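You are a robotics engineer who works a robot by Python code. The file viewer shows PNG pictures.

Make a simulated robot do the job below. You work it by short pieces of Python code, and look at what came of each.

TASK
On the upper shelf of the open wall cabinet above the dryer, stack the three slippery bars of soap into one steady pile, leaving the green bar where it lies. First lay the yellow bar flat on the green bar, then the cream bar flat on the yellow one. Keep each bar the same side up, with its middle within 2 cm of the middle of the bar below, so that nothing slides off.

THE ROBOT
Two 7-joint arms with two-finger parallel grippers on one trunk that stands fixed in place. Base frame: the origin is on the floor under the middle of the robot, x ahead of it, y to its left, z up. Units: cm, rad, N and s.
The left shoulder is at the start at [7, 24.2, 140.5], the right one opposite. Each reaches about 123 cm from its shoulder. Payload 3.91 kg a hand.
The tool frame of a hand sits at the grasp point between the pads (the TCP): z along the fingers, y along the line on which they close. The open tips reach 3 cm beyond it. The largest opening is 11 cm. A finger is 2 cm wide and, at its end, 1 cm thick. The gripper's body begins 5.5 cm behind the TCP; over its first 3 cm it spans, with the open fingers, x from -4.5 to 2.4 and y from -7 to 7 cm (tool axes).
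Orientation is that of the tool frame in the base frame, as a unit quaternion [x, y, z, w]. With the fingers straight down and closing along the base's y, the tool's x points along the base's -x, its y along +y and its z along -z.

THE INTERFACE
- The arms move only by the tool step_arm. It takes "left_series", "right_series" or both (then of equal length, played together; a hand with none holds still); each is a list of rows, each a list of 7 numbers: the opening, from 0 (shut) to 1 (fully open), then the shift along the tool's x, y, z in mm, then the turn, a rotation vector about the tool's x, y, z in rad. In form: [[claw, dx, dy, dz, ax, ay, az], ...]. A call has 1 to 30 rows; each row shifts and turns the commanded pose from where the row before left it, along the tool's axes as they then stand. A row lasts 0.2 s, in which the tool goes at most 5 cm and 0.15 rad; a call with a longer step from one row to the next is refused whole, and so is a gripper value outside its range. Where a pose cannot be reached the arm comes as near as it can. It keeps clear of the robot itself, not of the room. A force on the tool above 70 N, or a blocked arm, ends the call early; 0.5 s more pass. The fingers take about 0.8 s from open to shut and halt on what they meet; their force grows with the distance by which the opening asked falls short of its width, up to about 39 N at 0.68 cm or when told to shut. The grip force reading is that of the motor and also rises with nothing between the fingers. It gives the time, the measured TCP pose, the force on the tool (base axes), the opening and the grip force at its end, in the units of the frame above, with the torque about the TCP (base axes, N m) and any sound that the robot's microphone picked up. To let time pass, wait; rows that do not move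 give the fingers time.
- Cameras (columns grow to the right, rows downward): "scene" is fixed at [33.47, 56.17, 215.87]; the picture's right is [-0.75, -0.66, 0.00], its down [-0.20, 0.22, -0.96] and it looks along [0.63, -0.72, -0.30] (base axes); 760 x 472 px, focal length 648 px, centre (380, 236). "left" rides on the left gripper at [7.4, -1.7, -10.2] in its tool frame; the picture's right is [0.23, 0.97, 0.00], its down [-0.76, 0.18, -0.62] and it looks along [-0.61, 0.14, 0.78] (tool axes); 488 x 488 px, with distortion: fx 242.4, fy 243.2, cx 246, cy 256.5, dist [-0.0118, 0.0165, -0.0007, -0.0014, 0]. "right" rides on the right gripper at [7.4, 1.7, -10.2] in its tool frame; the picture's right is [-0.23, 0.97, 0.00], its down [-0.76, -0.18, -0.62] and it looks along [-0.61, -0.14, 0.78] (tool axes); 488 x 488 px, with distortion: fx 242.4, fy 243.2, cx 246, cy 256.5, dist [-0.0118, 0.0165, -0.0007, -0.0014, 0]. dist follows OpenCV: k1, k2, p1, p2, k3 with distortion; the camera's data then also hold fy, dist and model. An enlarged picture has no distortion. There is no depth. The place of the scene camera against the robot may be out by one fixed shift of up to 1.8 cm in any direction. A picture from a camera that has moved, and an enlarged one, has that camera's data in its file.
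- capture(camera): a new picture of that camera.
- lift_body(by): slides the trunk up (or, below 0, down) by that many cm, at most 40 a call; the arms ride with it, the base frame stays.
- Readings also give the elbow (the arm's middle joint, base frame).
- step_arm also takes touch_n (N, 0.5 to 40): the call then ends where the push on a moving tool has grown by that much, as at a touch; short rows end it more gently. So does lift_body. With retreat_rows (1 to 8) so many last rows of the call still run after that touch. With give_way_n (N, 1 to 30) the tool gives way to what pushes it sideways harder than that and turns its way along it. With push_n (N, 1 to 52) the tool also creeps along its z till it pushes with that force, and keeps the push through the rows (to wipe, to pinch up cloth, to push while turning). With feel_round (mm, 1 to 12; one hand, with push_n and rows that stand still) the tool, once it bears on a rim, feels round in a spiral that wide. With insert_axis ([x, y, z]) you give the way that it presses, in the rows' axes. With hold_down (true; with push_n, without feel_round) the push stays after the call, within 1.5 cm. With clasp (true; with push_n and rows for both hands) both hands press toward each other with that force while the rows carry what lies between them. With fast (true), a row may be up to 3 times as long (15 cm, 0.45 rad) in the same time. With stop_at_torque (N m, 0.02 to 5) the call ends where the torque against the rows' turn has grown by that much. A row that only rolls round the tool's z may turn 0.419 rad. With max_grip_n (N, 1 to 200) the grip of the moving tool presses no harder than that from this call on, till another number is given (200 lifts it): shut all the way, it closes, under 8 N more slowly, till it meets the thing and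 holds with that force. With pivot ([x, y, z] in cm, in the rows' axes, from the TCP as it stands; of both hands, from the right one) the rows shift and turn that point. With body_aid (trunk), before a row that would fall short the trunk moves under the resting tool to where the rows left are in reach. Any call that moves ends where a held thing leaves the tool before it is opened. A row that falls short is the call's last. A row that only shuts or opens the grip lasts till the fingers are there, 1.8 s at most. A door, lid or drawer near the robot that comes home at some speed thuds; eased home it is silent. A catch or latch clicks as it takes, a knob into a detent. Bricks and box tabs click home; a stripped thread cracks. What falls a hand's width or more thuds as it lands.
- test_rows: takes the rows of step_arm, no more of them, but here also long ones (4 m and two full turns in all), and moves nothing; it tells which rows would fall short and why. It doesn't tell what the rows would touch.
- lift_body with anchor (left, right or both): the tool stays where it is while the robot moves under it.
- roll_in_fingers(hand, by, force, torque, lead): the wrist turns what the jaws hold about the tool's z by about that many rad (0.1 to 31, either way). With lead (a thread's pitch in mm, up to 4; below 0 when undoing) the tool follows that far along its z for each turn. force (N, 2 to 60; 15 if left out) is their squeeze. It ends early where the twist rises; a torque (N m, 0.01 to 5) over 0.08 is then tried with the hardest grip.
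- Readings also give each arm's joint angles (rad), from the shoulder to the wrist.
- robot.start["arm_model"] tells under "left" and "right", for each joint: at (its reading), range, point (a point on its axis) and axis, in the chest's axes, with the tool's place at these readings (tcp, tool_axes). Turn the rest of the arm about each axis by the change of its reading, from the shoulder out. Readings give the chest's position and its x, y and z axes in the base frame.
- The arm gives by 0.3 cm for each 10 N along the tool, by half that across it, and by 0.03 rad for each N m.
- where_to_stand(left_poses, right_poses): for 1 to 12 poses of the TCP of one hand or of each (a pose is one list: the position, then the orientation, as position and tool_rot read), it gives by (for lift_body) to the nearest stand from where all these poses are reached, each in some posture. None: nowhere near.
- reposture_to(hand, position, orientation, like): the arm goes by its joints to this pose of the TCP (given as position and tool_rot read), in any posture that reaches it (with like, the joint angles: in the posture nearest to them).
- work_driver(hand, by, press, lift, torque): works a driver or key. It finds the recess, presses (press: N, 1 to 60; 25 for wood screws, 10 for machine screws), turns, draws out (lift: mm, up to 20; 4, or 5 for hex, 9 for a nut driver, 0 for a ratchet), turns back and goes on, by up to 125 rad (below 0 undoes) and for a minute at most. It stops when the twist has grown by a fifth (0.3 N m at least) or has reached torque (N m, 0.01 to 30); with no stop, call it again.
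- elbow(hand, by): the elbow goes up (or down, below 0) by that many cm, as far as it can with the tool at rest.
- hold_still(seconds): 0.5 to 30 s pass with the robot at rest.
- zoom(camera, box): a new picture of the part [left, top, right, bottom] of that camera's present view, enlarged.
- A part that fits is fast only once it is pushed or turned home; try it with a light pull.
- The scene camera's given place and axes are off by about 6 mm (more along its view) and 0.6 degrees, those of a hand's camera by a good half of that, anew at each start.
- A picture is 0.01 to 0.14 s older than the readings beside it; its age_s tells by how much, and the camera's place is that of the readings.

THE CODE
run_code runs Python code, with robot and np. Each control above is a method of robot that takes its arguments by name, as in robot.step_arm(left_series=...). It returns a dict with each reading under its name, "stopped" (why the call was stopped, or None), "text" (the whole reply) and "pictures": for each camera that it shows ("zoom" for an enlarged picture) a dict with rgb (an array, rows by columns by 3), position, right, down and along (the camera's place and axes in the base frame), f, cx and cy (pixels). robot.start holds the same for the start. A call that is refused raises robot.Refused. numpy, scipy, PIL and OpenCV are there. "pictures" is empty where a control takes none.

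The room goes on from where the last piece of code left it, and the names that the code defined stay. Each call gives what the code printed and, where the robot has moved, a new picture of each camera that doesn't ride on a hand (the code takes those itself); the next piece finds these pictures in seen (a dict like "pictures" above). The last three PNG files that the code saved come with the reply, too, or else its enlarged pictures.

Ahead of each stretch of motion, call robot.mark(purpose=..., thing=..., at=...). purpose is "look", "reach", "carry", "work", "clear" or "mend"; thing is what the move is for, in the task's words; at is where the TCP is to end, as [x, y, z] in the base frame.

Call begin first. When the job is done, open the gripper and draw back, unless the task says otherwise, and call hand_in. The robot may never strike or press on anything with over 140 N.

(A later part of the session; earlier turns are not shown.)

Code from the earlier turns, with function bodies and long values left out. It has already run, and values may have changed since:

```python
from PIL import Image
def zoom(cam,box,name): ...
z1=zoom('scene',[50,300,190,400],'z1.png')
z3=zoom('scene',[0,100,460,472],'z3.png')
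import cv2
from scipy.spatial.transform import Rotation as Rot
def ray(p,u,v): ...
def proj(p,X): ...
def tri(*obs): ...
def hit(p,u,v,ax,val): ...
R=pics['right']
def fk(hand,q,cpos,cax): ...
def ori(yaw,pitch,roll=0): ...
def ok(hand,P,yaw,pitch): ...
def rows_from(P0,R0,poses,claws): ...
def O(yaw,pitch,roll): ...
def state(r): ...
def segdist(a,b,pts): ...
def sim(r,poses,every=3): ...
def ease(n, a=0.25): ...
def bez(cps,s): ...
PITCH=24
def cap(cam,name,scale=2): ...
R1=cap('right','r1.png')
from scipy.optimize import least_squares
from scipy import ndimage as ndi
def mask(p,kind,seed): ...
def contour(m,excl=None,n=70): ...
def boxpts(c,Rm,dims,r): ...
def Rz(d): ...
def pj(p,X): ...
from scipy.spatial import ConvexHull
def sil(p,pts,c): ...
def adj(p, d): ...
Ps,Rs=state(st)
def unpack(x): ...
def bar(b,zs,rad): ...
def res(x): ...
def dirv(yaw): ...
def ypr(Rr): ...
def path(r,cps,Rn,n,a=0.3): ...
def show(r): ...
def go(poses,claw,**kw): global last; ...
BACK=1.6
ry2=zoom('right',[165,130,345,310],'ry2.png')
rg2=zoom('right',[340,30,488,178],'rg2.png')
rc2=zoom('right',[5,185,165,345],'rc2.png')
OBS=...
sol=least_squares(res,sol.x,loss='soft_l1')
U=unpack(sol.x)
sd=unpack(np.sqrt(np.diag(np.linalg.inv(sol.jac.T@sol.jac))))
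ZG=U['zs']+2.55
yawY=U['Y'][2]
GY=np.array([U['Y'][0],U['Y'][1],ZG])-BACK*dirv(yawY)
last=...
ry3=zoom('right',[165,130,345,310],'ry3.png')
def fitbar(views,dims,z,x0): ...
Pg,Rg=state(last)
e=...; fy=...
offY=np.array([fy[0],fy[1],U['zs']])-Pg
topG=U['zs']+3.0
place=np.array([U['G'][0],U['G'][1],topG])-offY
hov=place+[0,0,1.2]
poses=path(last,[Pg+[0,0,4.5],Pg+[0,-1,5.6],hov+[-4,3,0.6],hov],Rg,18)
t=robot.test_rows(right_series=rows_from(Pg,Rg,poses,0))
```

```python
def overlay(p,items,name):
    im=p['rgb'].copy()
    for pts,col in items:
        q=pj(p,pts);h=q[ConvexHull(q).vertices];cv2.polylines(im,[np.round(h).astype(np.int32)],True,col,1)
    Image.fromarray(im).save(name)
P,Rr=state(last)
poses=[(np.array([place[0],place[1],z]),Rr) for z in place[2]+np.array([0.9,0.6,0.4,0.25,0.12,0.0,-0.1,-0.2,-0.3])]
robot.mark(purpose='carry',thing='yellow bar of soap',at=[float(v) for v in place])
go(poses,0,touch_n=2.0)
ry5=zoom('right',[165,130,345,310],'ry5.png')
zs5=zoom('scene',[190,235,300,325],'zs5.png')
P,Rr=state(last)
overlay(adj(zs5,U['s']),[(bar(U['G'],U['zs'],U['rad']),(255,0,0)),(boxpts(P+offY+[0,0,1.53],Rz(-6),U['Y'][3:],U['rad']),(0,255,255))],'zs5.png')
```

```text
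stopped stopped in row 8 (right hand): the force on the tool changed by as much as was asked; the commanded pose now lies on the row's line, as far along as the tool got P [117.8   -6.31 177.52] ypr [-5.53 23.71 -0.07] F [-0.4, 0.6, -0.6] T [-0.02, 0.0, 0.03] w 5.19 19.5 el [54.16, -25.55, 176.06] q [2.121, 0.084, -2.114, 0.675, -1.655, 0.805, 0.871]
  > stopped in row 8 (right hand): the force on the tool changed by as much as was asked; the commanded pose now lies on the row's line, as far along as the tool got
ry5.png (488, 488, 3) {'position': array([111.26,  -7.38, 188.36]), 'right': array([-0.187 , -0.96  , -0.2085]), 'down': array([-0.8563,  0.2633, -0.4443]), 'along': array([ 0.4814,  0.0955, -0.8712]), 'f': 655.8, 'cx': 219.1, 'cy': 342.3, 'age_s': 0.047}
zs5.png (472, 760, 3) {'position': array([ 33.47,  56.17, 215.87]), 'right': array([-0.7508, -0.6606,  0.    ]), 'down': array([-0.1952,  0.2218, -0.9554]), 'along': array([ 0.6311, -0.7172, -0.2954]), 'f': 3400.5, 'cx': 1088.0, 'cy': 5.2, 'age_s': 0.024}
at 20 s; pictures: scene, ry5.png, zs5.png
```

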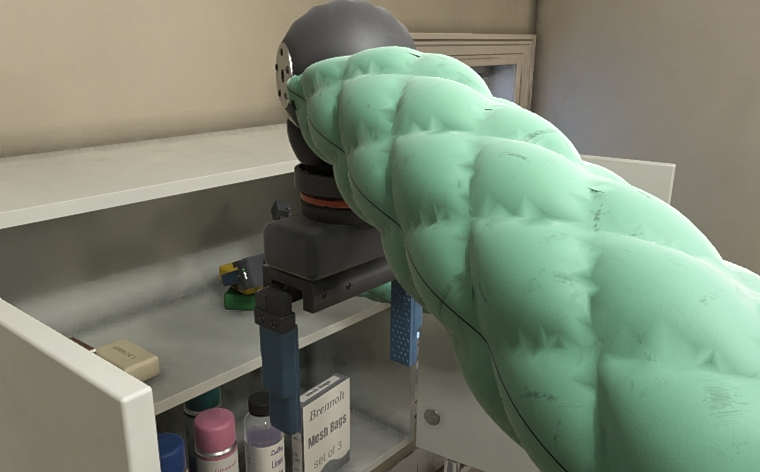

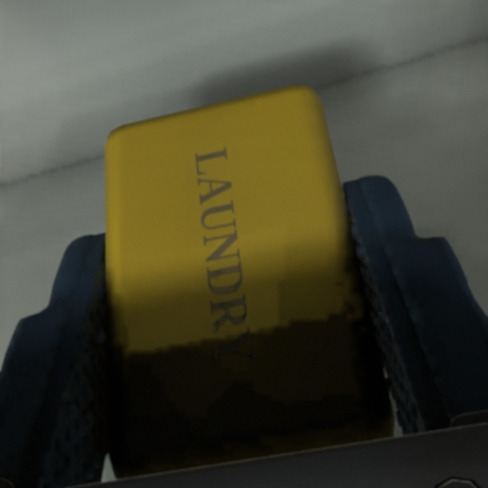

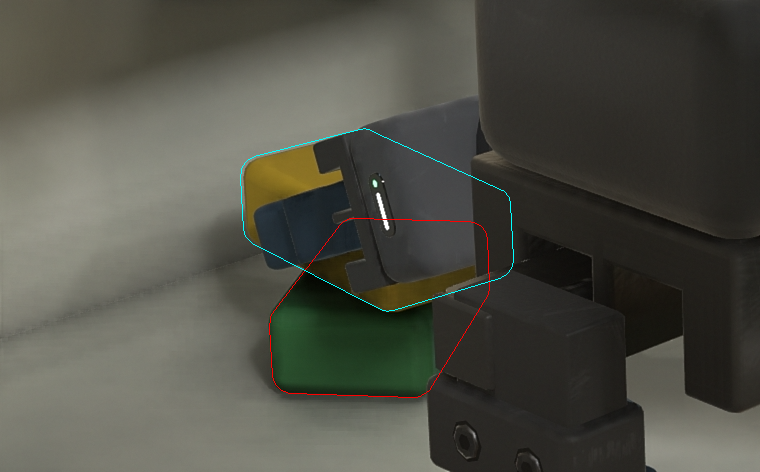

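```python
Ra=adj(R,U['r'])
def tool_hit(p,Pp,Rp,u,v,ax,val):
    o,d=ray(p,u,v);o=Rp.inv().apply(o-Pp);d=Rp.inv().apply(d);return (o+d*(val-o[ax])/d[ax]).round(2)
print('rail front corners',[tool_hit(Ra,Ps,Rs,u/2,v/2,2,-5.5) for u,v in [(150,657),(885,545)]])
print('rail/housing',[tool_hit(Ra,Ps,Rs,u/2,v/2,0,2.2) for u,v in [(150,657),(885,545),(66,780),(0,890),(975,690)]])
R1a=adj(R1,U['r'])
print('brown box base',[hit(R1a,u/2,v/2,2,U['zs']) for u,v in [(167,487),(158,567)]])
print('brown edges',hit(R1a,0,383/2,0,108.8),hit(R1a,0,600/2,1,27),hit(R1a,0,617/2,1,27))
z1a=adj(z1,U['s']);print('brown top',hit(z1a,157,175,1,27.2),hit(z1a,265,232,1,26.9))
yawC=U['C'][2];GC=np.array([U['C'][0],U['C'][1],ZG])-1.7*dirv(yawC);print(GC)
P,Rr=state(last)
preC=GC-4.5*dirv(yawC)+[0,0,3.2]
poses=path(last,[P+Rr.apply([0,0,-9])+[0,0,1],P+Rr.apply([0,0,-15])+[0,0,-0.5],[100,20,183],preC-4*dirv(yawC)+[0,0,2.5],preC],ori(yawC,PITCH),20,0.25)
for p,rr in poses: print(p.round(1),'tips',(p+rr.apply([[-1,-4.2,3],[-1,4.2,3]])).round(1).tolist())
sim(last,poses,3)
print(robot.test_rows(right_series=rows_from(P,Rr,poses,0.7))['text'])
```

```text
rail front corners [array([ 2.59, -5.11, -5.5 ]), array([ 2.45,  5.47, -5.5 ])]
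rail/housing [array([ 2.2 , -5.62, -5.16]), array([ 2.2 ,  5.66, -5.28]), array([ 2.2 , -5.69, -7.08]), array([ 2.2 , -5.56, -8.25]), array([ 2.2 ,  5.28, -7.32])]
brown box base [array([108.95,  27.32, 171.85]), array([104.06,  26.98, 171.85])]
brown edges [108.8   27.02 180.31] [100.52  27.   177.95] [ 99.94  27.   177.78]
brown top [108.32  27.2  181.2 ] [103.36  26.9  181.18]
[109.9389837   19.47658416 174.39712209]
[117.5  -6.3 177.7] tips [[120.3, -2.3, 175.6], [119.5, -10.7, 175.5]]
[116.7  -6.2 178.1] tips [[119.5, -2.2, 176.0], [118.7, -10.6, 176.0]]
[115.4  -6.  178.8] tips [[118.1, -2.1, 176.7], [117.4, -10.4, 176.7]]
[113.7  -5.7 179.6] tips [[116.4, -1.7, 177.5], [115.7, -10.0, 177.5]]
[111.7  -4.8 180.4] tips [[114.3, -0.8, 178.3], [113.7, -9.2, 178.3]]
[109.6  -3.4 181.2] tips [[112.3, 0.6, 179.1], [111.7, -7.7, 179.0]]
[107.8  -1.3 181.7] tips [[110.4, 2.7, 179.6], [109.8, -5.7, 179.6]]
[106.2   1.2 182. ] tips [[108.7, 5.3, 179.9], [108.3, -3.1, 179.9]]
[104.8   4.2 182.1] tips [[107.4, 8.2, 180.0], [107.0, -0.2, 180.0]]
[103.7   7.3 182.1] tips [[106.3, 11.4, 180.0], [105.9, 3.0, 180.0]]
[102.9  10.3 181.9] tips [[105.4, 14.5, 179.8], [105.1, 6.1, 179.7]]
[102.5  13.2 181.5] tips [[104.9, 17.3, 179.4], [104.7, 8.9, 179.4]]
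[102.3  15.6 181. ] tips [[104.7, 19.7, 178.9], [104.6, 11.3, 178.9]]
[102.5  17.4 180.4] tips [[104.8, 21.6, 178.3], [104.7, 13.2, 178.3]]
[102.9  18.6 179.7] tips [[105.3, 22.8, 177.5], [105.3, 14.4, 177.5]]
[103.6  19.2 178.9] tips [[105.9, 23.4, 176.8], [106.0, 15.0, 176.8]]
[104.3  19.4 178.4] tips [[106.6, 23.6, 176.2], [106.7, 15.2, 176.2]]
[104.9  19.4 177.9] tips [[107.2, 23.6, 175.8], [107.3, 15.2, 175.8]]
[105.3  19.4 177.7] tips [[107.6, 23.6, 175.5], [107.7, 15.2, 175.5]]
[105.4  19.4 177.6] tips [[107.7, 23.6, 175.5], [107.8, 15.2, 175.5]]
0 [117.5  -6.3 177.7] q [ 2.13  0.09 -2.11  0.68 -1.65  0.81  0.87] el [ 55. -25. 176.] wr [ 99.  -5. 186.] door arm 11.4 hand 17.4 left 38.4 err 0.00
3 [113.7  -5.7 179.6] q [ 2.2   0.14 -2.13  0.85 -1.68  0.83  0.96] el [ 52. -28. 180.] wr [ 95.  -4. 188.] door arm 10.0 hand 16.9 left 37.0 err 0.00
6 [107.8  -1.3 181.7] q [ 2.3   0.16 -2.13  1.02 -1.7   0.88  1.08] el [ 49. -29. 184.] wr [ 89.  -0. 190.] door arm 11.4 hand 20.6 left 31.6 err 0.00
9 [103.7   7.3 182.1] q [ 2.33  0.08 -2.11  1.06 -1.7   0.92  1.16] el [ 48. -25. 185.] wr [ 85.   8. 191.] door arm 15.8 hand 28.9 left 23.5 err 0.00
12 [102.3  15.6 181. ] q [ 2.32 -0.02 -2.09  1.   -1.69  0.95  1.19] el [ 49. -19. 185.] wr [ 84.  16. 190.] door arm 20.0 hand 37.2 left 17.6 err 0.00
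15 [103.6  19.2 178.9] q [ 2.27 -0.09 -2.09  0.92 -1.69  0.93  1.17] el [ 50. -16. 182.] wr [ 85.  19. 188.] door arm 22.0 hand 40.7 left 16.8 err 0.00
18 [105.3  19.4 177.7] q [ 2.24 -0.1  -2.09  0.87 -1.69  0.91  1.14] el [ 51. -15. 181.] wr [ 87.  19. 186.] door arm 22.2 hand 40.8 left 18.1 err 0.00
19 [105.4  19.4 177.6] q [ 2.23 -0.1  -2.09  0.87 -1.69  0.91  1.14] el [ 51. -15. 181.] wr [ 87.  19. 186.] door arm 22.2 hand 40.8 left 18.2 err 0.00
every row is in reach
at 20 s; pictures: scene
```

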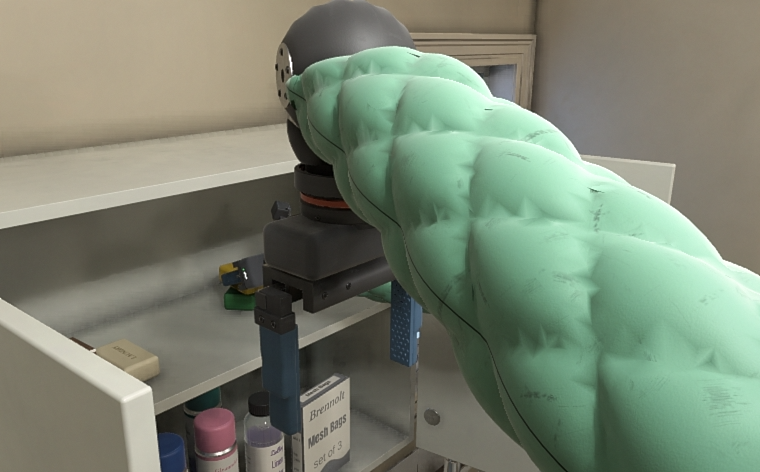

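```python
P,Rr=state(last)
endc=np.array([106.8,0.2,181.8])
poses=[(P,Rr)]*4+path(last,[P+Rr.apply([0,0,-5])+[0,0,0.6],P+Rr.apply([0,0,-9.5])+[0,0,0.5],endc],ori(-3.5,PITCH),10,0.3)
robot.mark(purpose='clear',thing='yellow bar of soap',at=[float(v) for v in endc])
go(poses,[0.52,0.6,0.68]+[0.7]*11)
R6=cap('right','r6.png')
zs6=zoom('scene',[190,235,300,325],'zs6.png')
c=pj(adj(R6,U['r']),np.array([[119.3,-6.6,175.5]]))[0];print(c)
rp6=zoom('right',[int(c[0]-90),max(0,int(c[1]-90)),int(c[0]+90),max(0,int(c[1]-90))+180],'rp6.png')
```

```text
stopped None P [1.0682e+02 6.0000e-02 1.8173e+02] ypr [-3.74 24.18  0.05] F [-0.2, -0.7, 0.5] T [0.0, -0.03, -0.02] w 7.75 0.0 el [48.46, -29.47, 184.14] q [2.306, 0.15, -2.129, 1.038, -1.712, 0.894, 1.101]
zs6.png (472, 760, 3) {'position': array([ 33.47,  56.17, 215.87]), 'right': array([-0.7508, -0.6606,  0.    ]), 'down': array([-0.1952,  0.2218, -0.9554]), 'along': array([ 0.6311, -0.7172, -0.2954]), 'f': 3400.5, 'cx': 1088.0, 'cy': 5.2, 'age_s': 0.026}
[310.01223459 152.70901723]
rp6.png (488, 488, 3) {'position': array([100.48,  -1.  , 192.68]), 'right': array([-0.1586, -0.9655, -0.2069]), 'down': array([-0.8671,  0.2364, -0.4384]), 'along': array([ 0.4722,  0.1098, -0.8746]), 'f': 654.5, 'cx': 70.1, 'cy': 524.9, 'age_s': 0.049}
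at 24 s; pictures: scene, r6.png, zs6.png, rp6.png
```

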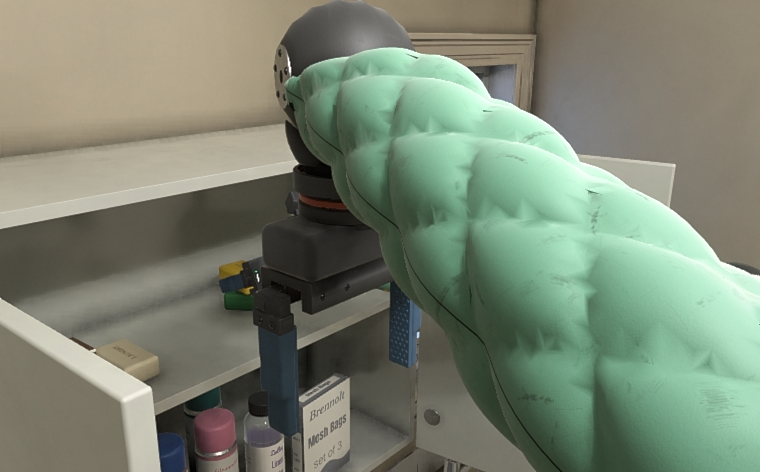

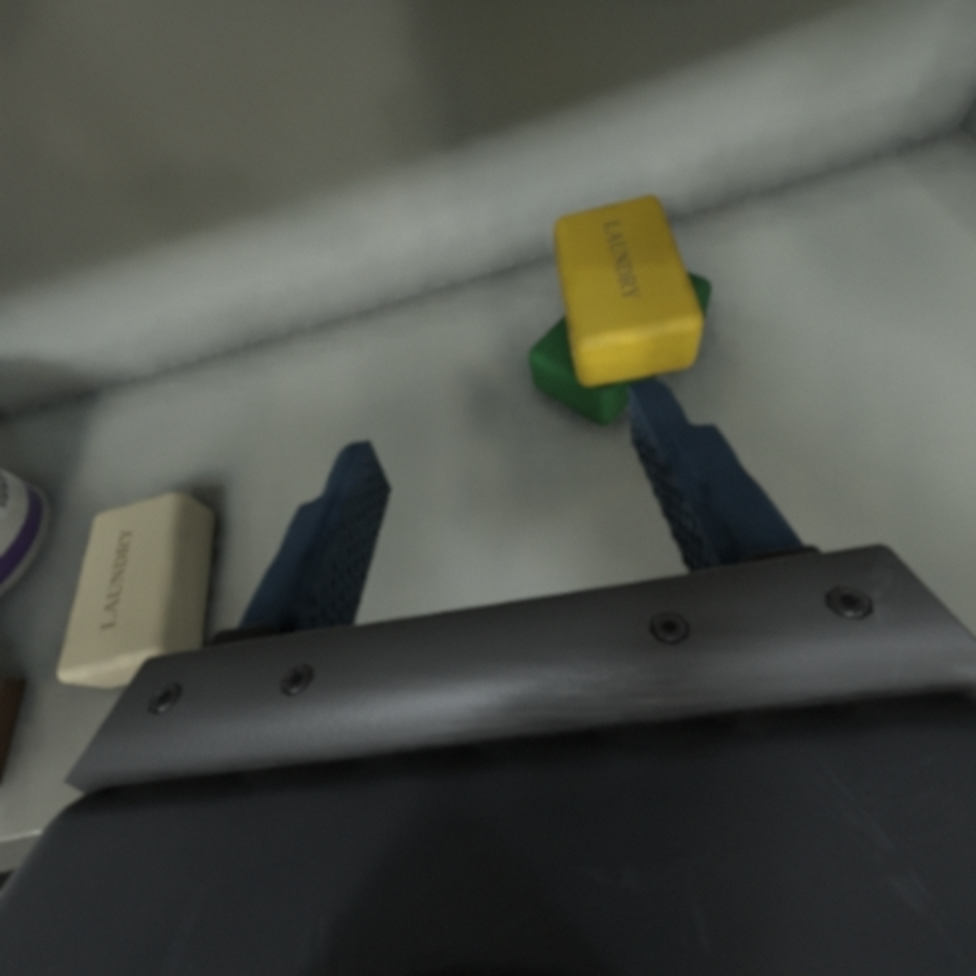

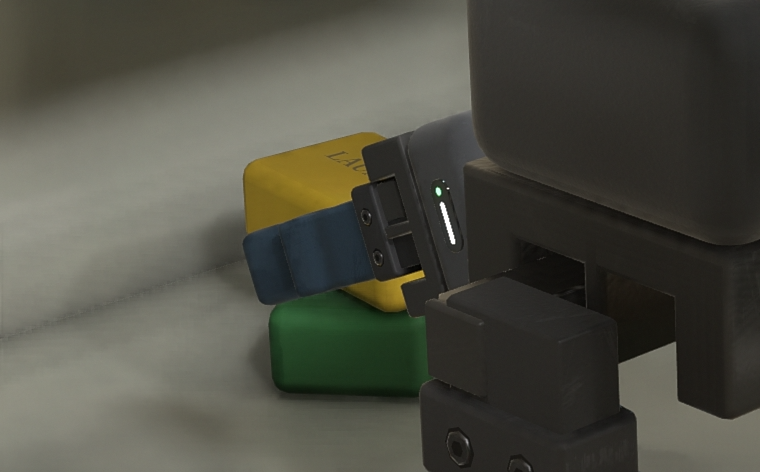

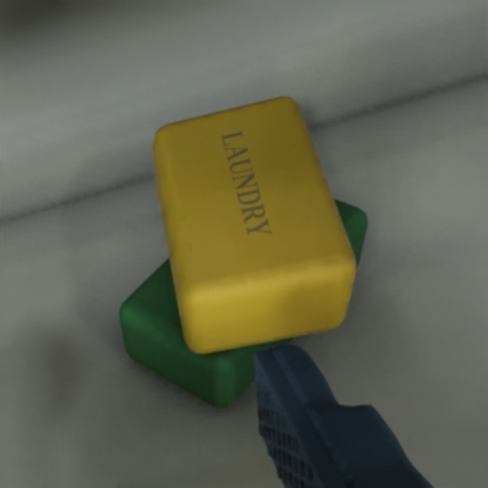

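```python
pa=adj(rp6,U['r'])
mY=mask(rp6,'Y',(290,230))
Y2,e=fitbar([(pa,contour(mY))],U['Y'][3:],U['zs']+3.0+1.53,[119.3,-6.6,-6]);print('yellow',Y2,e)
dY=ndi.binary_dilation(mY,iterations=6)
ex=lambda u,v:dY[v.astype(int),u.astype(int)]|((u>245)&(v>330))
cg=np.vstack([contour(mask(rp6,'G',(150,320)),ex,50),contour(mask(rp6,'G',(355,220)),ex,20)])
print('green',fitbar([(pa,cg)],U['G'][3:],U['zs']+1.47,U['G'][:3]),U['G'][:3])
preC=GC-4.5*dirv(yawC)+[0,0,3.2]
poses=path(last,[[102.5,8,182.3],preC-5*dirv(yawC)+[0,0,3.2],preC],ori(yawC,PITCH),13,0.3)
print(np.array([p for p,_ in poses]).round(1))
robot.mark(purpose='reach',thing='cream bar of soap',at=[float(v) for v in GC])
go(poses,0.7)
R7=cap('right','r7.png')
zs7=zoom('scene',[190,235,300,325],'zs7.png')
rc7=zoom('right',[165,130,345,310],'rc7.png')
```

```text
yellow [119.34  -6.59  -6.2 ] 0.8
green (array([119.47,  -6.61, -53.52]), 0.44) [119.31738181  -6.68358796 -53.22291373]
[[106.6   0.4 181.8]
 [106.1   1.4 181.8]
 [105.3   3.2 181.8]
 [104.3   5.8 181.8]
 [103.4   8.6 181.6]
 [102.8  11.4 181.3]
 [102.5  13.9 180.8]
 [102.6  16.1 180.2]
 [103.1  17.8 179.5]
 [103.9  18.9 178.7]
 [104.7  19.3 178.1]
 [105.2  19.4 177.7]
 [105.4  19.4 177.6]]
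stopped None P [105.38  19.5  177.64] ypr [ 1.04 24.24  0.17] F [-0.2, 0.2, 0.5] T [0.0, -0.01, 0.02] w 7.75 0.1 el [50.59, -15.91, 180.91] q [2.225, -0.098, -2.077, 0.869, -1.712, 0.909, 1.136]
zs7.png (472, 760, 3) {'position': array([ 33.47,  56.17, 215.87]), 'right': array([-0.7508, -0.6606,  0.    ]), 'down': array([-0.1952,  0.2218, -0.9554]), 'along': array([ 0.6311, -0.7172, -0.2954]), 'f': 3400.5, 'cx': 1088.0, 'cy': 5.2, 'age_s': 0.04}
rc7.png (488, 488, 3) {'position': array([ 99.06,  17.76, 188.59]), 'right': array([-0.074 , -0.9762, -0.204 ]), 'down': array([-0.8835,  0.159 , -0.4406]), 'along': array([ 0.4626,  0.1477, -0.8742]), 'f': 655.8, 'cx': 219.1, 'cy': 342.3, 'age_s': 0.03}
at 27 s; pictures: scene, r7.png, zs7.png, rc7.png
```

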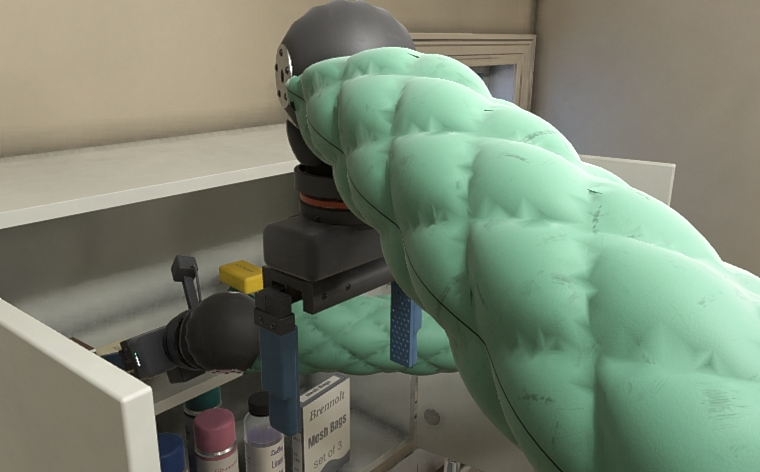

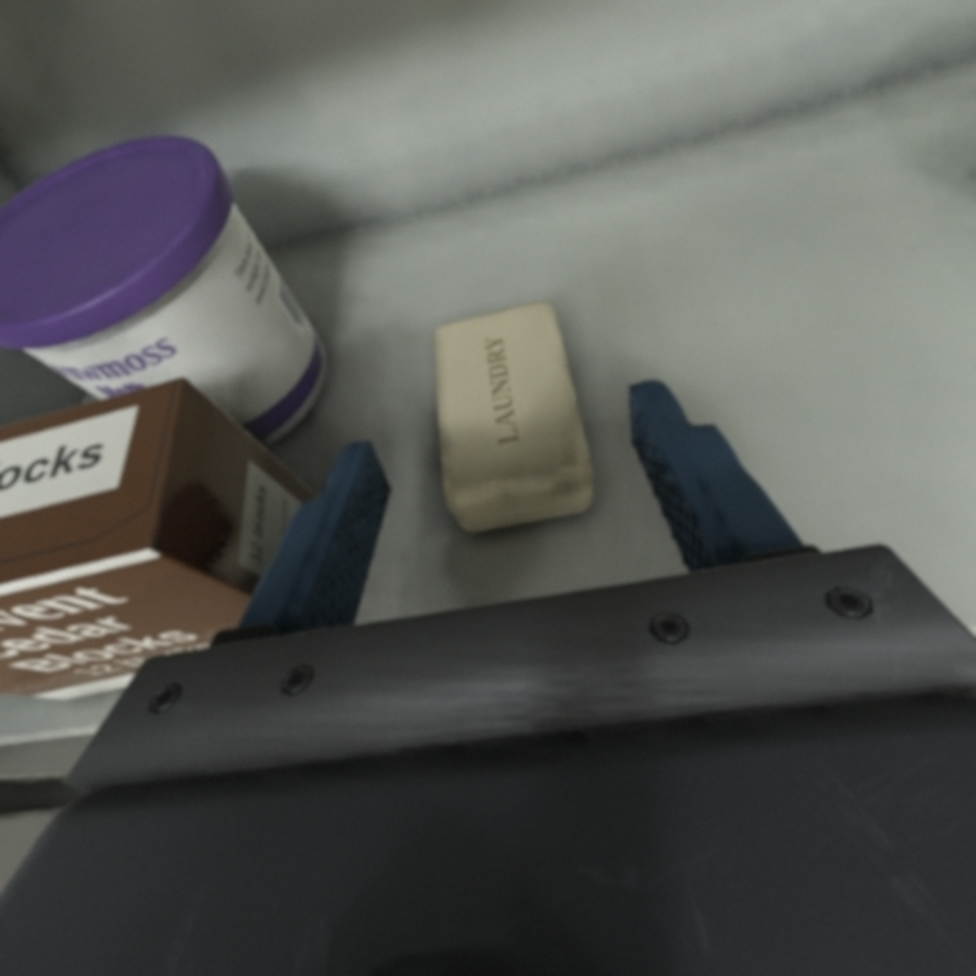

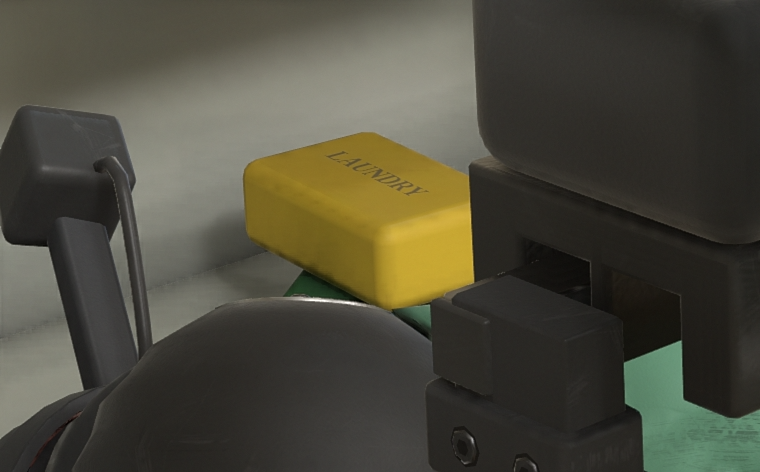

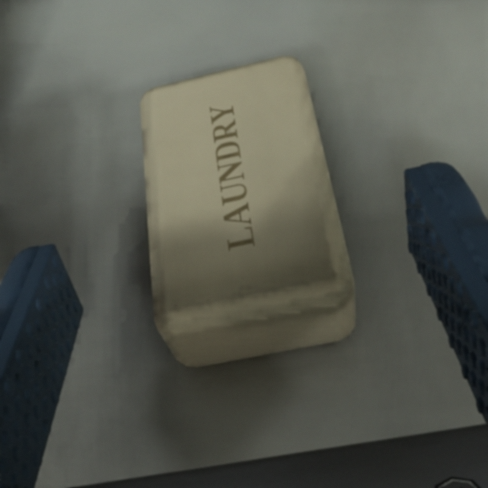

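```python
C7,e=fitbar([(adj(rc7,U['r']),contour(mask(rc7,'C',(270,150)),lambda u,v:v>335))],U['C'][3:],U['zs']+U['C'][5]/2,U['C'][:3]);print(C7,e,U['C'][:3])
assert np.linalg.norm(C7[:2]-U['C'][:2])<0.5
Cm=(C7+U['C'][:3])/2;yawC=Cm[2]+0.3
GC=np.array([Cm[0],Cm[1],ZG+0.05])-1.6*dirv(yawC);print(GC)
robot.mark(purpose='reach',thing='cream bar of soap',at=[float(v) for v in GC])
go(path(last,[GC-1.2*dirv(yawC)+[0,0,1.3],GC],ori(yawC,PITCH),10),[0.7]*7+[0.67,0.63,0.6],touch_n=4)
if not last['stopped']:
    last=robot.step_arm(right_series=[[0,0,0,0,0,0,0]]*2,max_grip_n=20);show(last)
rc8=zoom('right',[165,130,345,310],'rc8.png')
R8=cap('right','r8.png')
```

```text
[111.64  19.54   1.15] 0.8 [111.63877579  19.50317083   0.89609778]
[110.03981445  19.4846422  174.44712209]
stopped None P [110.05  19.51 174.34] ypr [ 1.35 24.08 -0.11] F [0.4, -1.0, 0.5] T [0.0, 0.01, 0.03] w 6.57 0.0 el [52.7, -13.01, 176.13] q [2.131, -0.147, -2.073, 0.712, -1.71, 0.86, 1.056]
stopped None P [109.98  19.5  174.43] ypr [ 1.14 23.83  0.08] F [0.9, -0.9, 3.0] T [0.08, 0.07, 0.0] w 5.21 19.5 el [52.86, -12.97, 176.09] q [2.131, -0.147, -2.075, 0.712, -1.714, 0.86, 1.056]
rc8.png (488, 488, 3) {'position': array([103.58,  17.72, 185.35]), 'right': array([-0.0699, -0.9761, -0.2058]), 'down': array([-0.8812,  0.1571, -0.446 ]), 'along': array([ 0.4677,  0.1501, -0.871 ]), 'f': 655.8, 'cx': 219.1, 'cy': 342.3, 'age_s': 0.025}
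at 32 s; pictures: scene, rc8.png, r8.png
```

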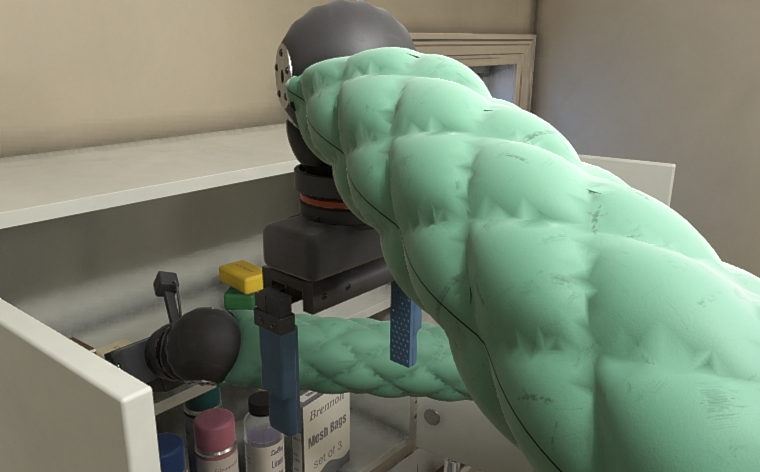

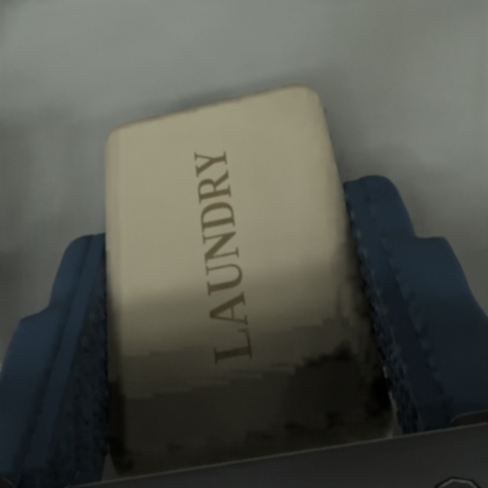

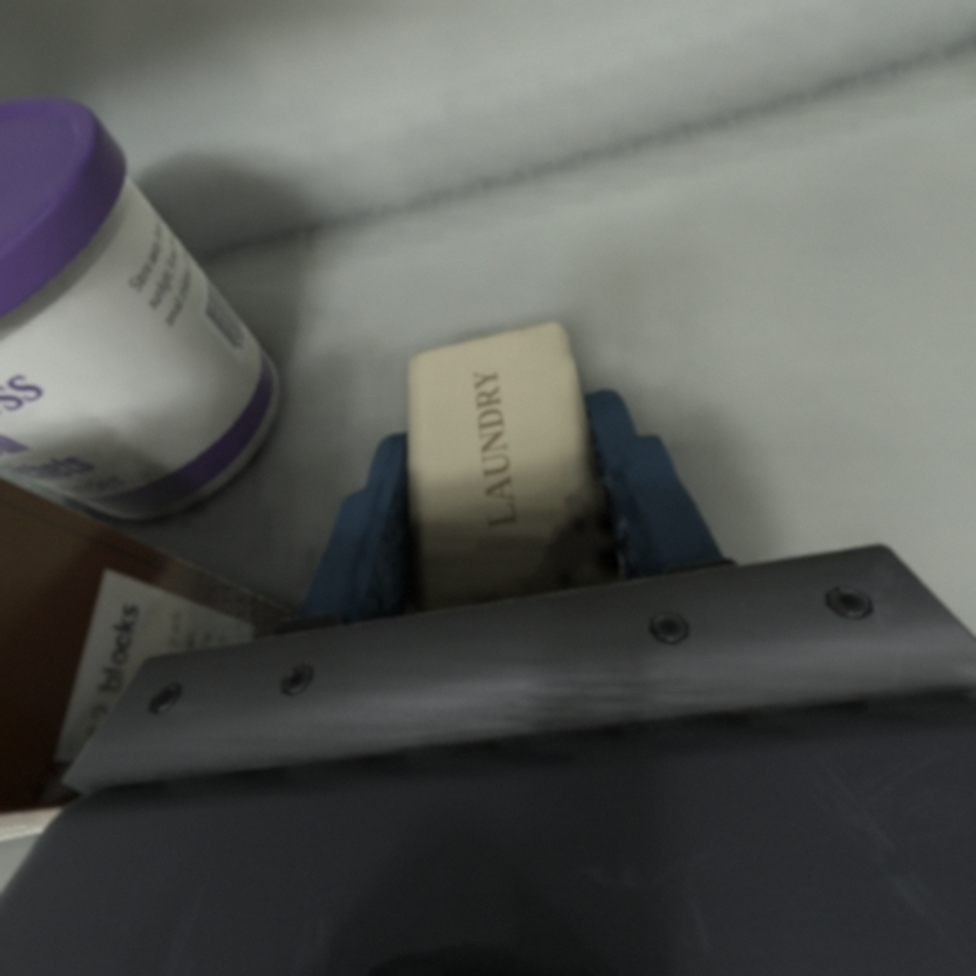

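```python
s7=adj(zs7,U['s']);print('cam centre px',pj(s7,rc7['position']))
dist=(rc7['position']-s7['position'])@s7['along']
for u,v in [(22,106),(112,116)]:
    o,d=ray(s7,u,v)
    print([ (o+d*(dist+k)/(d@s7['along'])-rc7['position']).round(1) for k in(-2,0,2)])
z3a=adj(z3,U['s']);print('roof',hit(z3a,0,163,0,100.3),hit(z3a,375,91,0,100.3))
Pg2,Rg2=state(last)
dyaw=-5.53-ypr(Rg2)[0];Rp=Rot.from_euler('z',dyaw,degrees=True)*Rg2
fc,e=fitbar([(adj(rc8,U['r']),contour(mask(rc8,'C',(280,200)),lambda u,v:v>260))],U['C'][3:],U['zs']+U['C'][5]/2,Cm);print(fc,e)
offC=Rz(dyaw)@(np.array([fc[0],fc[1],U['zs']])-Pg2);print(offC)
place2=np.array([Y2[0],Y2[1],U['zs']+6.03])-offC;print(place2)
hov2=place2+[0,0,1.1]
poses=path(last,[Pg2+[0,-0.5,5],Pg2+[0,-5,8.3],hov2+[-4,9,0.5],hov2],Rp,22)
for p,_ in poses: print((p+offC).round(1),end=' ')
print('\nmax z',max(p[2] for p,_ in poses));sim(last,poses,5)
print(robot.test_rows(right_series=rows_from(Pg2,Rg2,poses,0))['text'])
```

```text
cam centre px [[ 44.66870449 215.41840525]]
[array([-0.8,  0.8,  3. ]), array([ 0.9, -0.2,  2.3]), array([ 2.6, -1.3,  1.7])]
[array([-2.4, -0.4,  2.8]), array([-0.7, -1.5,  2.1]), array([ 1. , -2.5,  1.5])]
roof [100.3   35.56 198.19] [100.3   -1.83 197.85]
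[1.1155e+02 1.9600e+01 3.0000e-02] 1.53
[ 1.57098869 -0.08303344 -2.58287791]
[117.76901131  -6.50696656 180.46      ]
[111.6  19.4 171.9] [111.6  19.4 172.2] [111.6  19.3 172.7] [111.6  19.1 173.4] [111.6  18.8 174.1] [111.6  18.2 175. ] [111.7  17.4 176. ] [111.9  16.3 176.8] [112.2  14.9 177.5] [112.5  13.3 178.1] [113.   11.5 178.6] [113.5   9.5 178.9] [114.2   7.3 179.1] [114.9   5.  179.3] [115.7   2.6 179.3] [1.166e+02 1.000e-01 1.793e+02] [117.4  -2.  179.2] [118.1  -3.7 179.1] [118.6  -5.  179.1] [119.   -5.9 179. ] [119.3  -6.4 179. ] [119.3  -6.6 179. ] 
max z 181.8910778186476
0 [110.   19.5 174.5] q [ 2.13 -0.15 -2.07  0.7  -1.71  0.87  1.05] el [ 53. -12. 176.] wr [ 91.  19. 183.] door arm 23.9 hand 40.8 left 21.7 err 0.00
5 [110.1  18.3 177.6] q [ 2.14 -0.16 -2.05  0.65 -1.68  0.9   0.99] el [ 53. -12. 176.] wr [ 92.  18. 186.] door arm 24.4 hand 39.8 left 20.9 err 0.00
10 [111.4  11.6 181.1] q [ 2.16 -0.1  -2.04  0.63 -1.66  0.91  0.92] el [ 53. -15. 178.] wr [ 93.  12. 190.] door arm 21.3 hand 33.6 left 23.9 err 0.00
15 [115.1   0.2 181.9] q [ 2.14  0.01 -2.04  0.62 -1.64  0.88  0.83] el [ 54. -21. 177.] wr [ 97.   2. 190.] door arm 15.7 hand 22.8 left 32.4 err 0.00
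20 [117.7  -6.3 181.6] q [ 2.1   0.04 -2.03  0.54 -1.62  0.85  0.73] el [ 55. -23. 176.] wr [ 99.  -5. 190.] door arm 13.6 hand 17.4 left 37.1 err 0.00
21 [117.8  -6.5 181.6] q [ 2.1   0.04 -2.03  0.54 -1.62  0.85  0.73] el [ 55. -23. 176.] wr [ 99.  -5. 190.] door arm 13.6 hand 17.2 left 37.2 err 0.00
every row is in reach
at 32 s; pictures: scene
```

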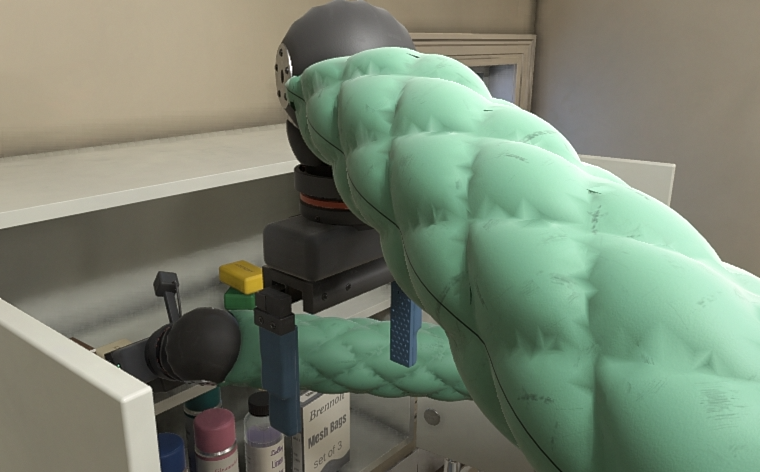

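```python
offC=np.array([1.53,-0.22,-2.58]);place2=np.array([Y2[0],Y2[1],U['zs']+6.03])-offC;hov2=place2+[0,0,1.1]
poses=path(last,[Pg2+[0,-0.5,5],Pg2+[0,-5,8.3],hov2+[-4,9,0.5],hov2],Rp,22)
robot.mark(purpose='carry',thing='cream bar of soap',at=[float(v) for v in place2])
go(poses,0)
rc9=zoom('right',[165,130,345,310],'rc9.png')
zs9=zoom('scene',[190,225,300,315],'zs9.png')
P,Rr=state(last)
YP=boxpts(np.array([Y2[0],Y2[1],U['zs']+4.53]),Rz(Y2[2]),U['Y'][3:],U['rad'])
overlay(adj(zs9,U['s']),[(YP,(255,0,0)),(boxpts(P+offC+[0,0,1.53],Rz(-6),U['Y'][3:],U['rad']),(0,255,255))],'zs9.png')
```

```text
stopped None P [117.8   -6.33 181.63] ypr [-5.4  23.86  0.06] F [0.3, 0.1, -1.4] T [-0.02, 0.02, 0.01] w 5.18 18.6 el [54.41, -23.53, 175.59] q [2.108, 0.044, -2.037, 0.545, -1.621, 0.848, 0.737]
rc9.png (488, 488, 3) {'position': array([111.44,  -7.46, 192.36]), 'right': array([-0.1835, -0.9614, -0.2052]), 'down': array([-0.8589,  0.2583, -0.4422]), 'along': array([ 0.4783,  0.0952, -0.8731]), 'f': 655.8, 'cx': 219.1, 'cy': 342.3, 'age_s': 0.033}
zs9.png (472, 760, 3) {'position': array([ 33.47,  56.17, 215.87]), 'right': array([-0.7508, -0.6606,  0.    ]), 'down': array([-0.1952,  0.2218, -0.9554]), 'along': array([ 0.6311, -0.7172, -0.2954]), 'f': 3400.5, 'cx': 1088.0, 'cy': 57.7, 'age_s': 0.044}
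at 37 s; pictures: scene, rc9.png, zs9.png
```

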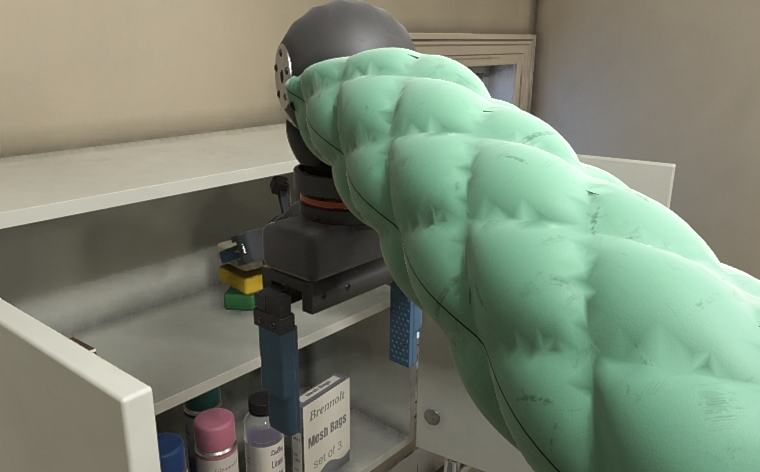

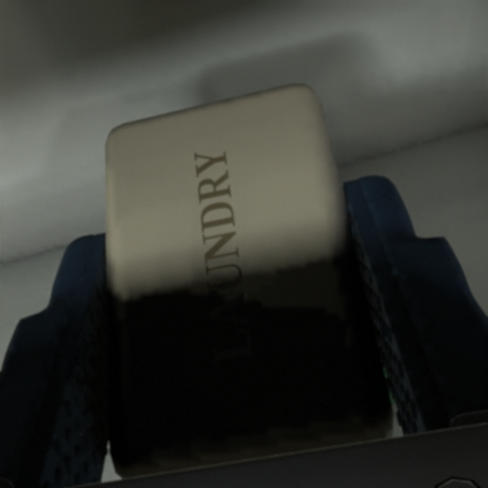

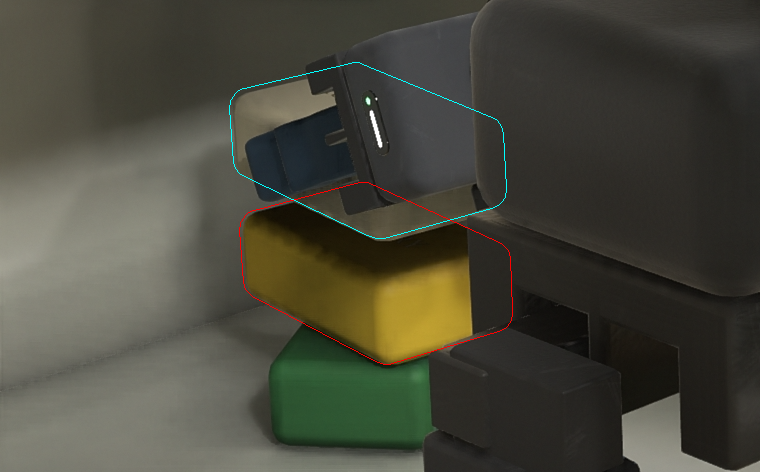

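```python
P,Rr=state(last)
poses=[(np.array([P[0],P[1],z]),Rr) for z in place2[2]+np.array([0.85,0.55,0.35,0.2,0.1,0.0,-0.1,-0.2,-0.3])]
robot.mark(purpose='carry',thing='cream bar of soap',at=[float(v) for v in place2])
go(poses,0,touch_n=2.0)
zs10=zoom('scene',[190,225,300,315],'zs10.png')
```

```text
stopped stopped in row 7 (right hand): the force on the tool changed by as much as was asked; the commanded pose now lies on the row's line, as far along as the tool got P [117.8   -6.29 180.53] ypr [-5.29 23.86 -0.04] F [-0.1, -0.9, -1.1] T [0.02, 0.0, -0.03] w 5.18 18.8 el [54.24, -24.11, 175.84] q [2.11, 0.059, -2.047, 0.585, -1.639, 0.838, 0.775]
  > stopped in row 7 (right hand): the force on the tool changed by as much as was asked; the commanded pose now lies on the row's line, as far along as the tool got
zs10.png (472, 760, 3) {'position': array([ 33.47,  56.17, 215.87]), 'right': array([-0.7508, -0.6606,  0.    ]), 'down': array([-0.1952,  0.2218, -0.9554]), 'along': array([ 0.6311, -0.7172, -0.2954]), 'f': 3400.5, 'cx': 1088.0, 'cy': 57.7, 'age_s': 0.024}
at 39 s; pictures: scene, zs10.png
```

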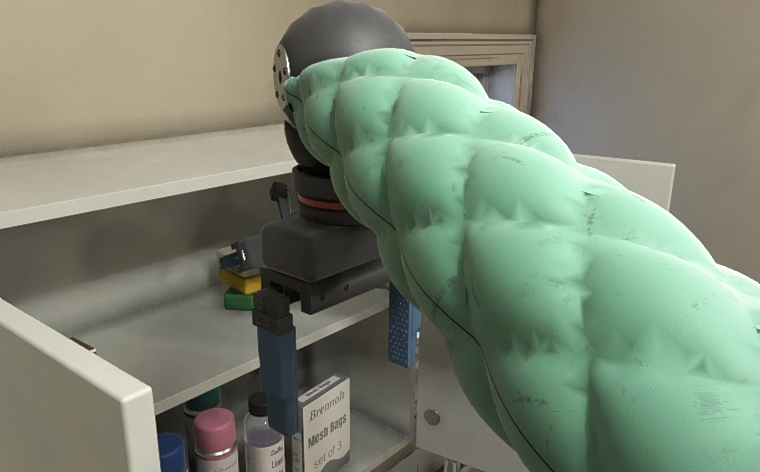

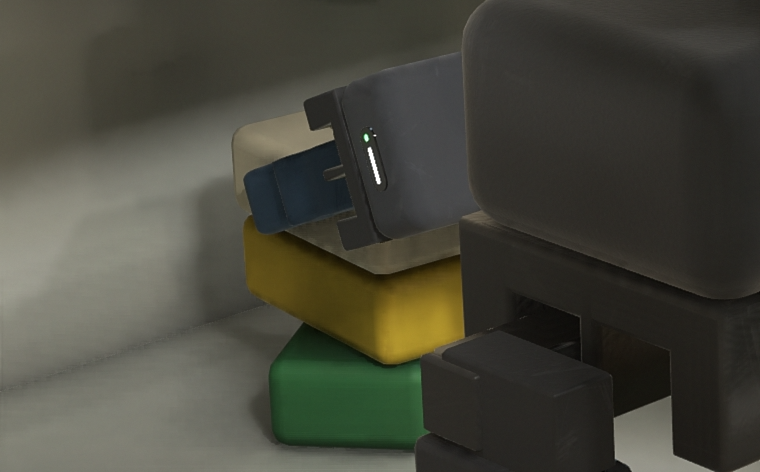

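```python
P,Rr=state(last)
d=dirv(-5.4);endp=np.array([95,1.5,181])
poses=[(P,Rr)]*4+path(last,[P-8*d+[0,0,0.6],P-15*d+[0,0.5,0.6],endp],Rr,15,0.3)
sim(last,poses,2)
claws=[0.52,0.6,0.68,0.76,0.84,0.92]+[1.0]*13
t=robot.test_rows(right_series=rows_from(P,Rr,poses,claws));print(t['text'])
robot.mark(purpose='clear',thing='cream bar of soap',at=[float(v) for v in endp])
go(poses,claws)
R11=cap('right','r11.png')
zs11=zoom('scene',[190,225,300,315],'zs11.png')
c=pj(adj(R11,U['r']),np.array([[119.3,-6.6,176.4]]))[0];print(c)
rp11=zoom('right',[int(c[0]-70),max(0,int(c[1]-70)),int(c[0]+70),max(0,int(c[1]-70))+140],'rp11.png')
```

```text
0 [117.8  -6.3 180.5] q [ 2.11  0.06 -2.04  0.58 -1.63  0.84  0.76] el [ 55. -23. 176.] wr [ 99.  -4. 189.] door arm 12.9 hand 17.4 left 37.5 err 0.00
2 [117.8  -6.3 180.5] q [ 2.11  0.06 -2.04  0.58 -1.63  0.84  0.76] el [ 55. -23. 176.] wr [ 99.  -4. 189.] door arm 12.9 hand 17.4 left 37.5 err 0.00
4 [117.5  -6.3 180.5] q [ 2.11  0.06 -2.05  0.6  -1.64  0.84  0.78] el [ 55. -24. 176.] wr [ 99.  -4. 189.] door arm 12.7 hand 17.3 left 37.5 err 0.00
6 [115.6  -6.1 180.7] q [ 2.16  0.11 -2.07  0.72 -1.67  0.85  0.87] el [ 54. -26. 178.] wr [ 97.  -4. 189.] door arm 11.1 hand 17.0 left 37.3 err 0.00
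8 [111.7  -5.5 180.9] q [ 2.23  0.17 -2.1   0.91 -1.72  0.87  1.  ] el [ 51. -30. 181.] wr [ 93.  -4. 189.] door arm 9.6 hand 17.0 left 36.0 err 0.00
10 [107.4  -4.6 181. ] q [ 2.3   0.22 -2.12  1.08 -1.76  0.9   1.11] el [ 49. -32. 184.] wr [ 89.  -3. 190.] door arm 9.5 hand 17.5 left 33.5 err 0.00
12 [103.2  -3.2 181.1] q [ 2.36  0.24 -2.13  1.21 -1.78  0.93  1.2 ] el [ 47. -34. 186.] wr [ 85.  -1. 190.] door arm 10.3 hand 18.8 left 30.1 err 0.00
14 [ 98.9  -1.1 181.1] q [ 2.41  0.25 -2.13  1.32 -1.8   0.97  1.29] el [ 45. -34. 188.] wr [ 81.   1. 190.] door arm 12.0 hand 20.7 left 25.8 err 0.00
16 [ 96.    0.8 181. ] q [ 2.44  0.25 -2.12  1.38 -1.81  1.    1.34] el [ 44. -34. 189.] wr [ 78.   3. 190.] door arm 13.5 hand 22.6 left 22.5 err 0.00
18 [ 95.    1.5 181. ] q [ 2.45  0.25 -2.12  1.4  -1.81  1.01  1.36] el [ 43. -34. 189.] wr [ 77.   3. 190.] door arm 14.1 hand 23.5 left 21.3 err 0.00
every row is in reach
stopped None P [ 95.1    1.52 180.99] ypr [-5.36 23.61 -0.11] F [-0.2, 0.3, -0.6] T [0.01, -0.02, -0.01] w 10.96 0.0 el [42.64, -34.63, 188.57] q [2.442, 0.248, -2.121, 1.403, -1.826, 1.011, 1.368]
zs11.png (472, 760, 3) {'position': array([ 33.47,  56.17, 215.87]), 'right': array([-0.7508, -0.6606,  0.    ]), 'down': array([-0.1952,  0.2218, -0.9554]), 'along': array([ 0.6311, -0.7172, -0.2954]), 'f': 3400.5, 'cx': 1088.0, 'cy': 57.7, 'age_s': 0.043}
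[285.15886622  69.01532507]
rp11.png (488, 488, 3) {'position': array([ 88.62,   0.41, 191.7 ]), 'right': array([-0.1826, -0.9607, -0.209 ]), 'down': array([-0.8564,  0.2598, -0.4463]), 'along': array([ 0.483 ,  0.0975, -0.8701]), 'f': 842.9, 'cx': 107.5, 'cy': 884.0, 'age_s': 0.032}
at 44 s; pictures: scene, r11.png, zs11.png, rp11.png
```

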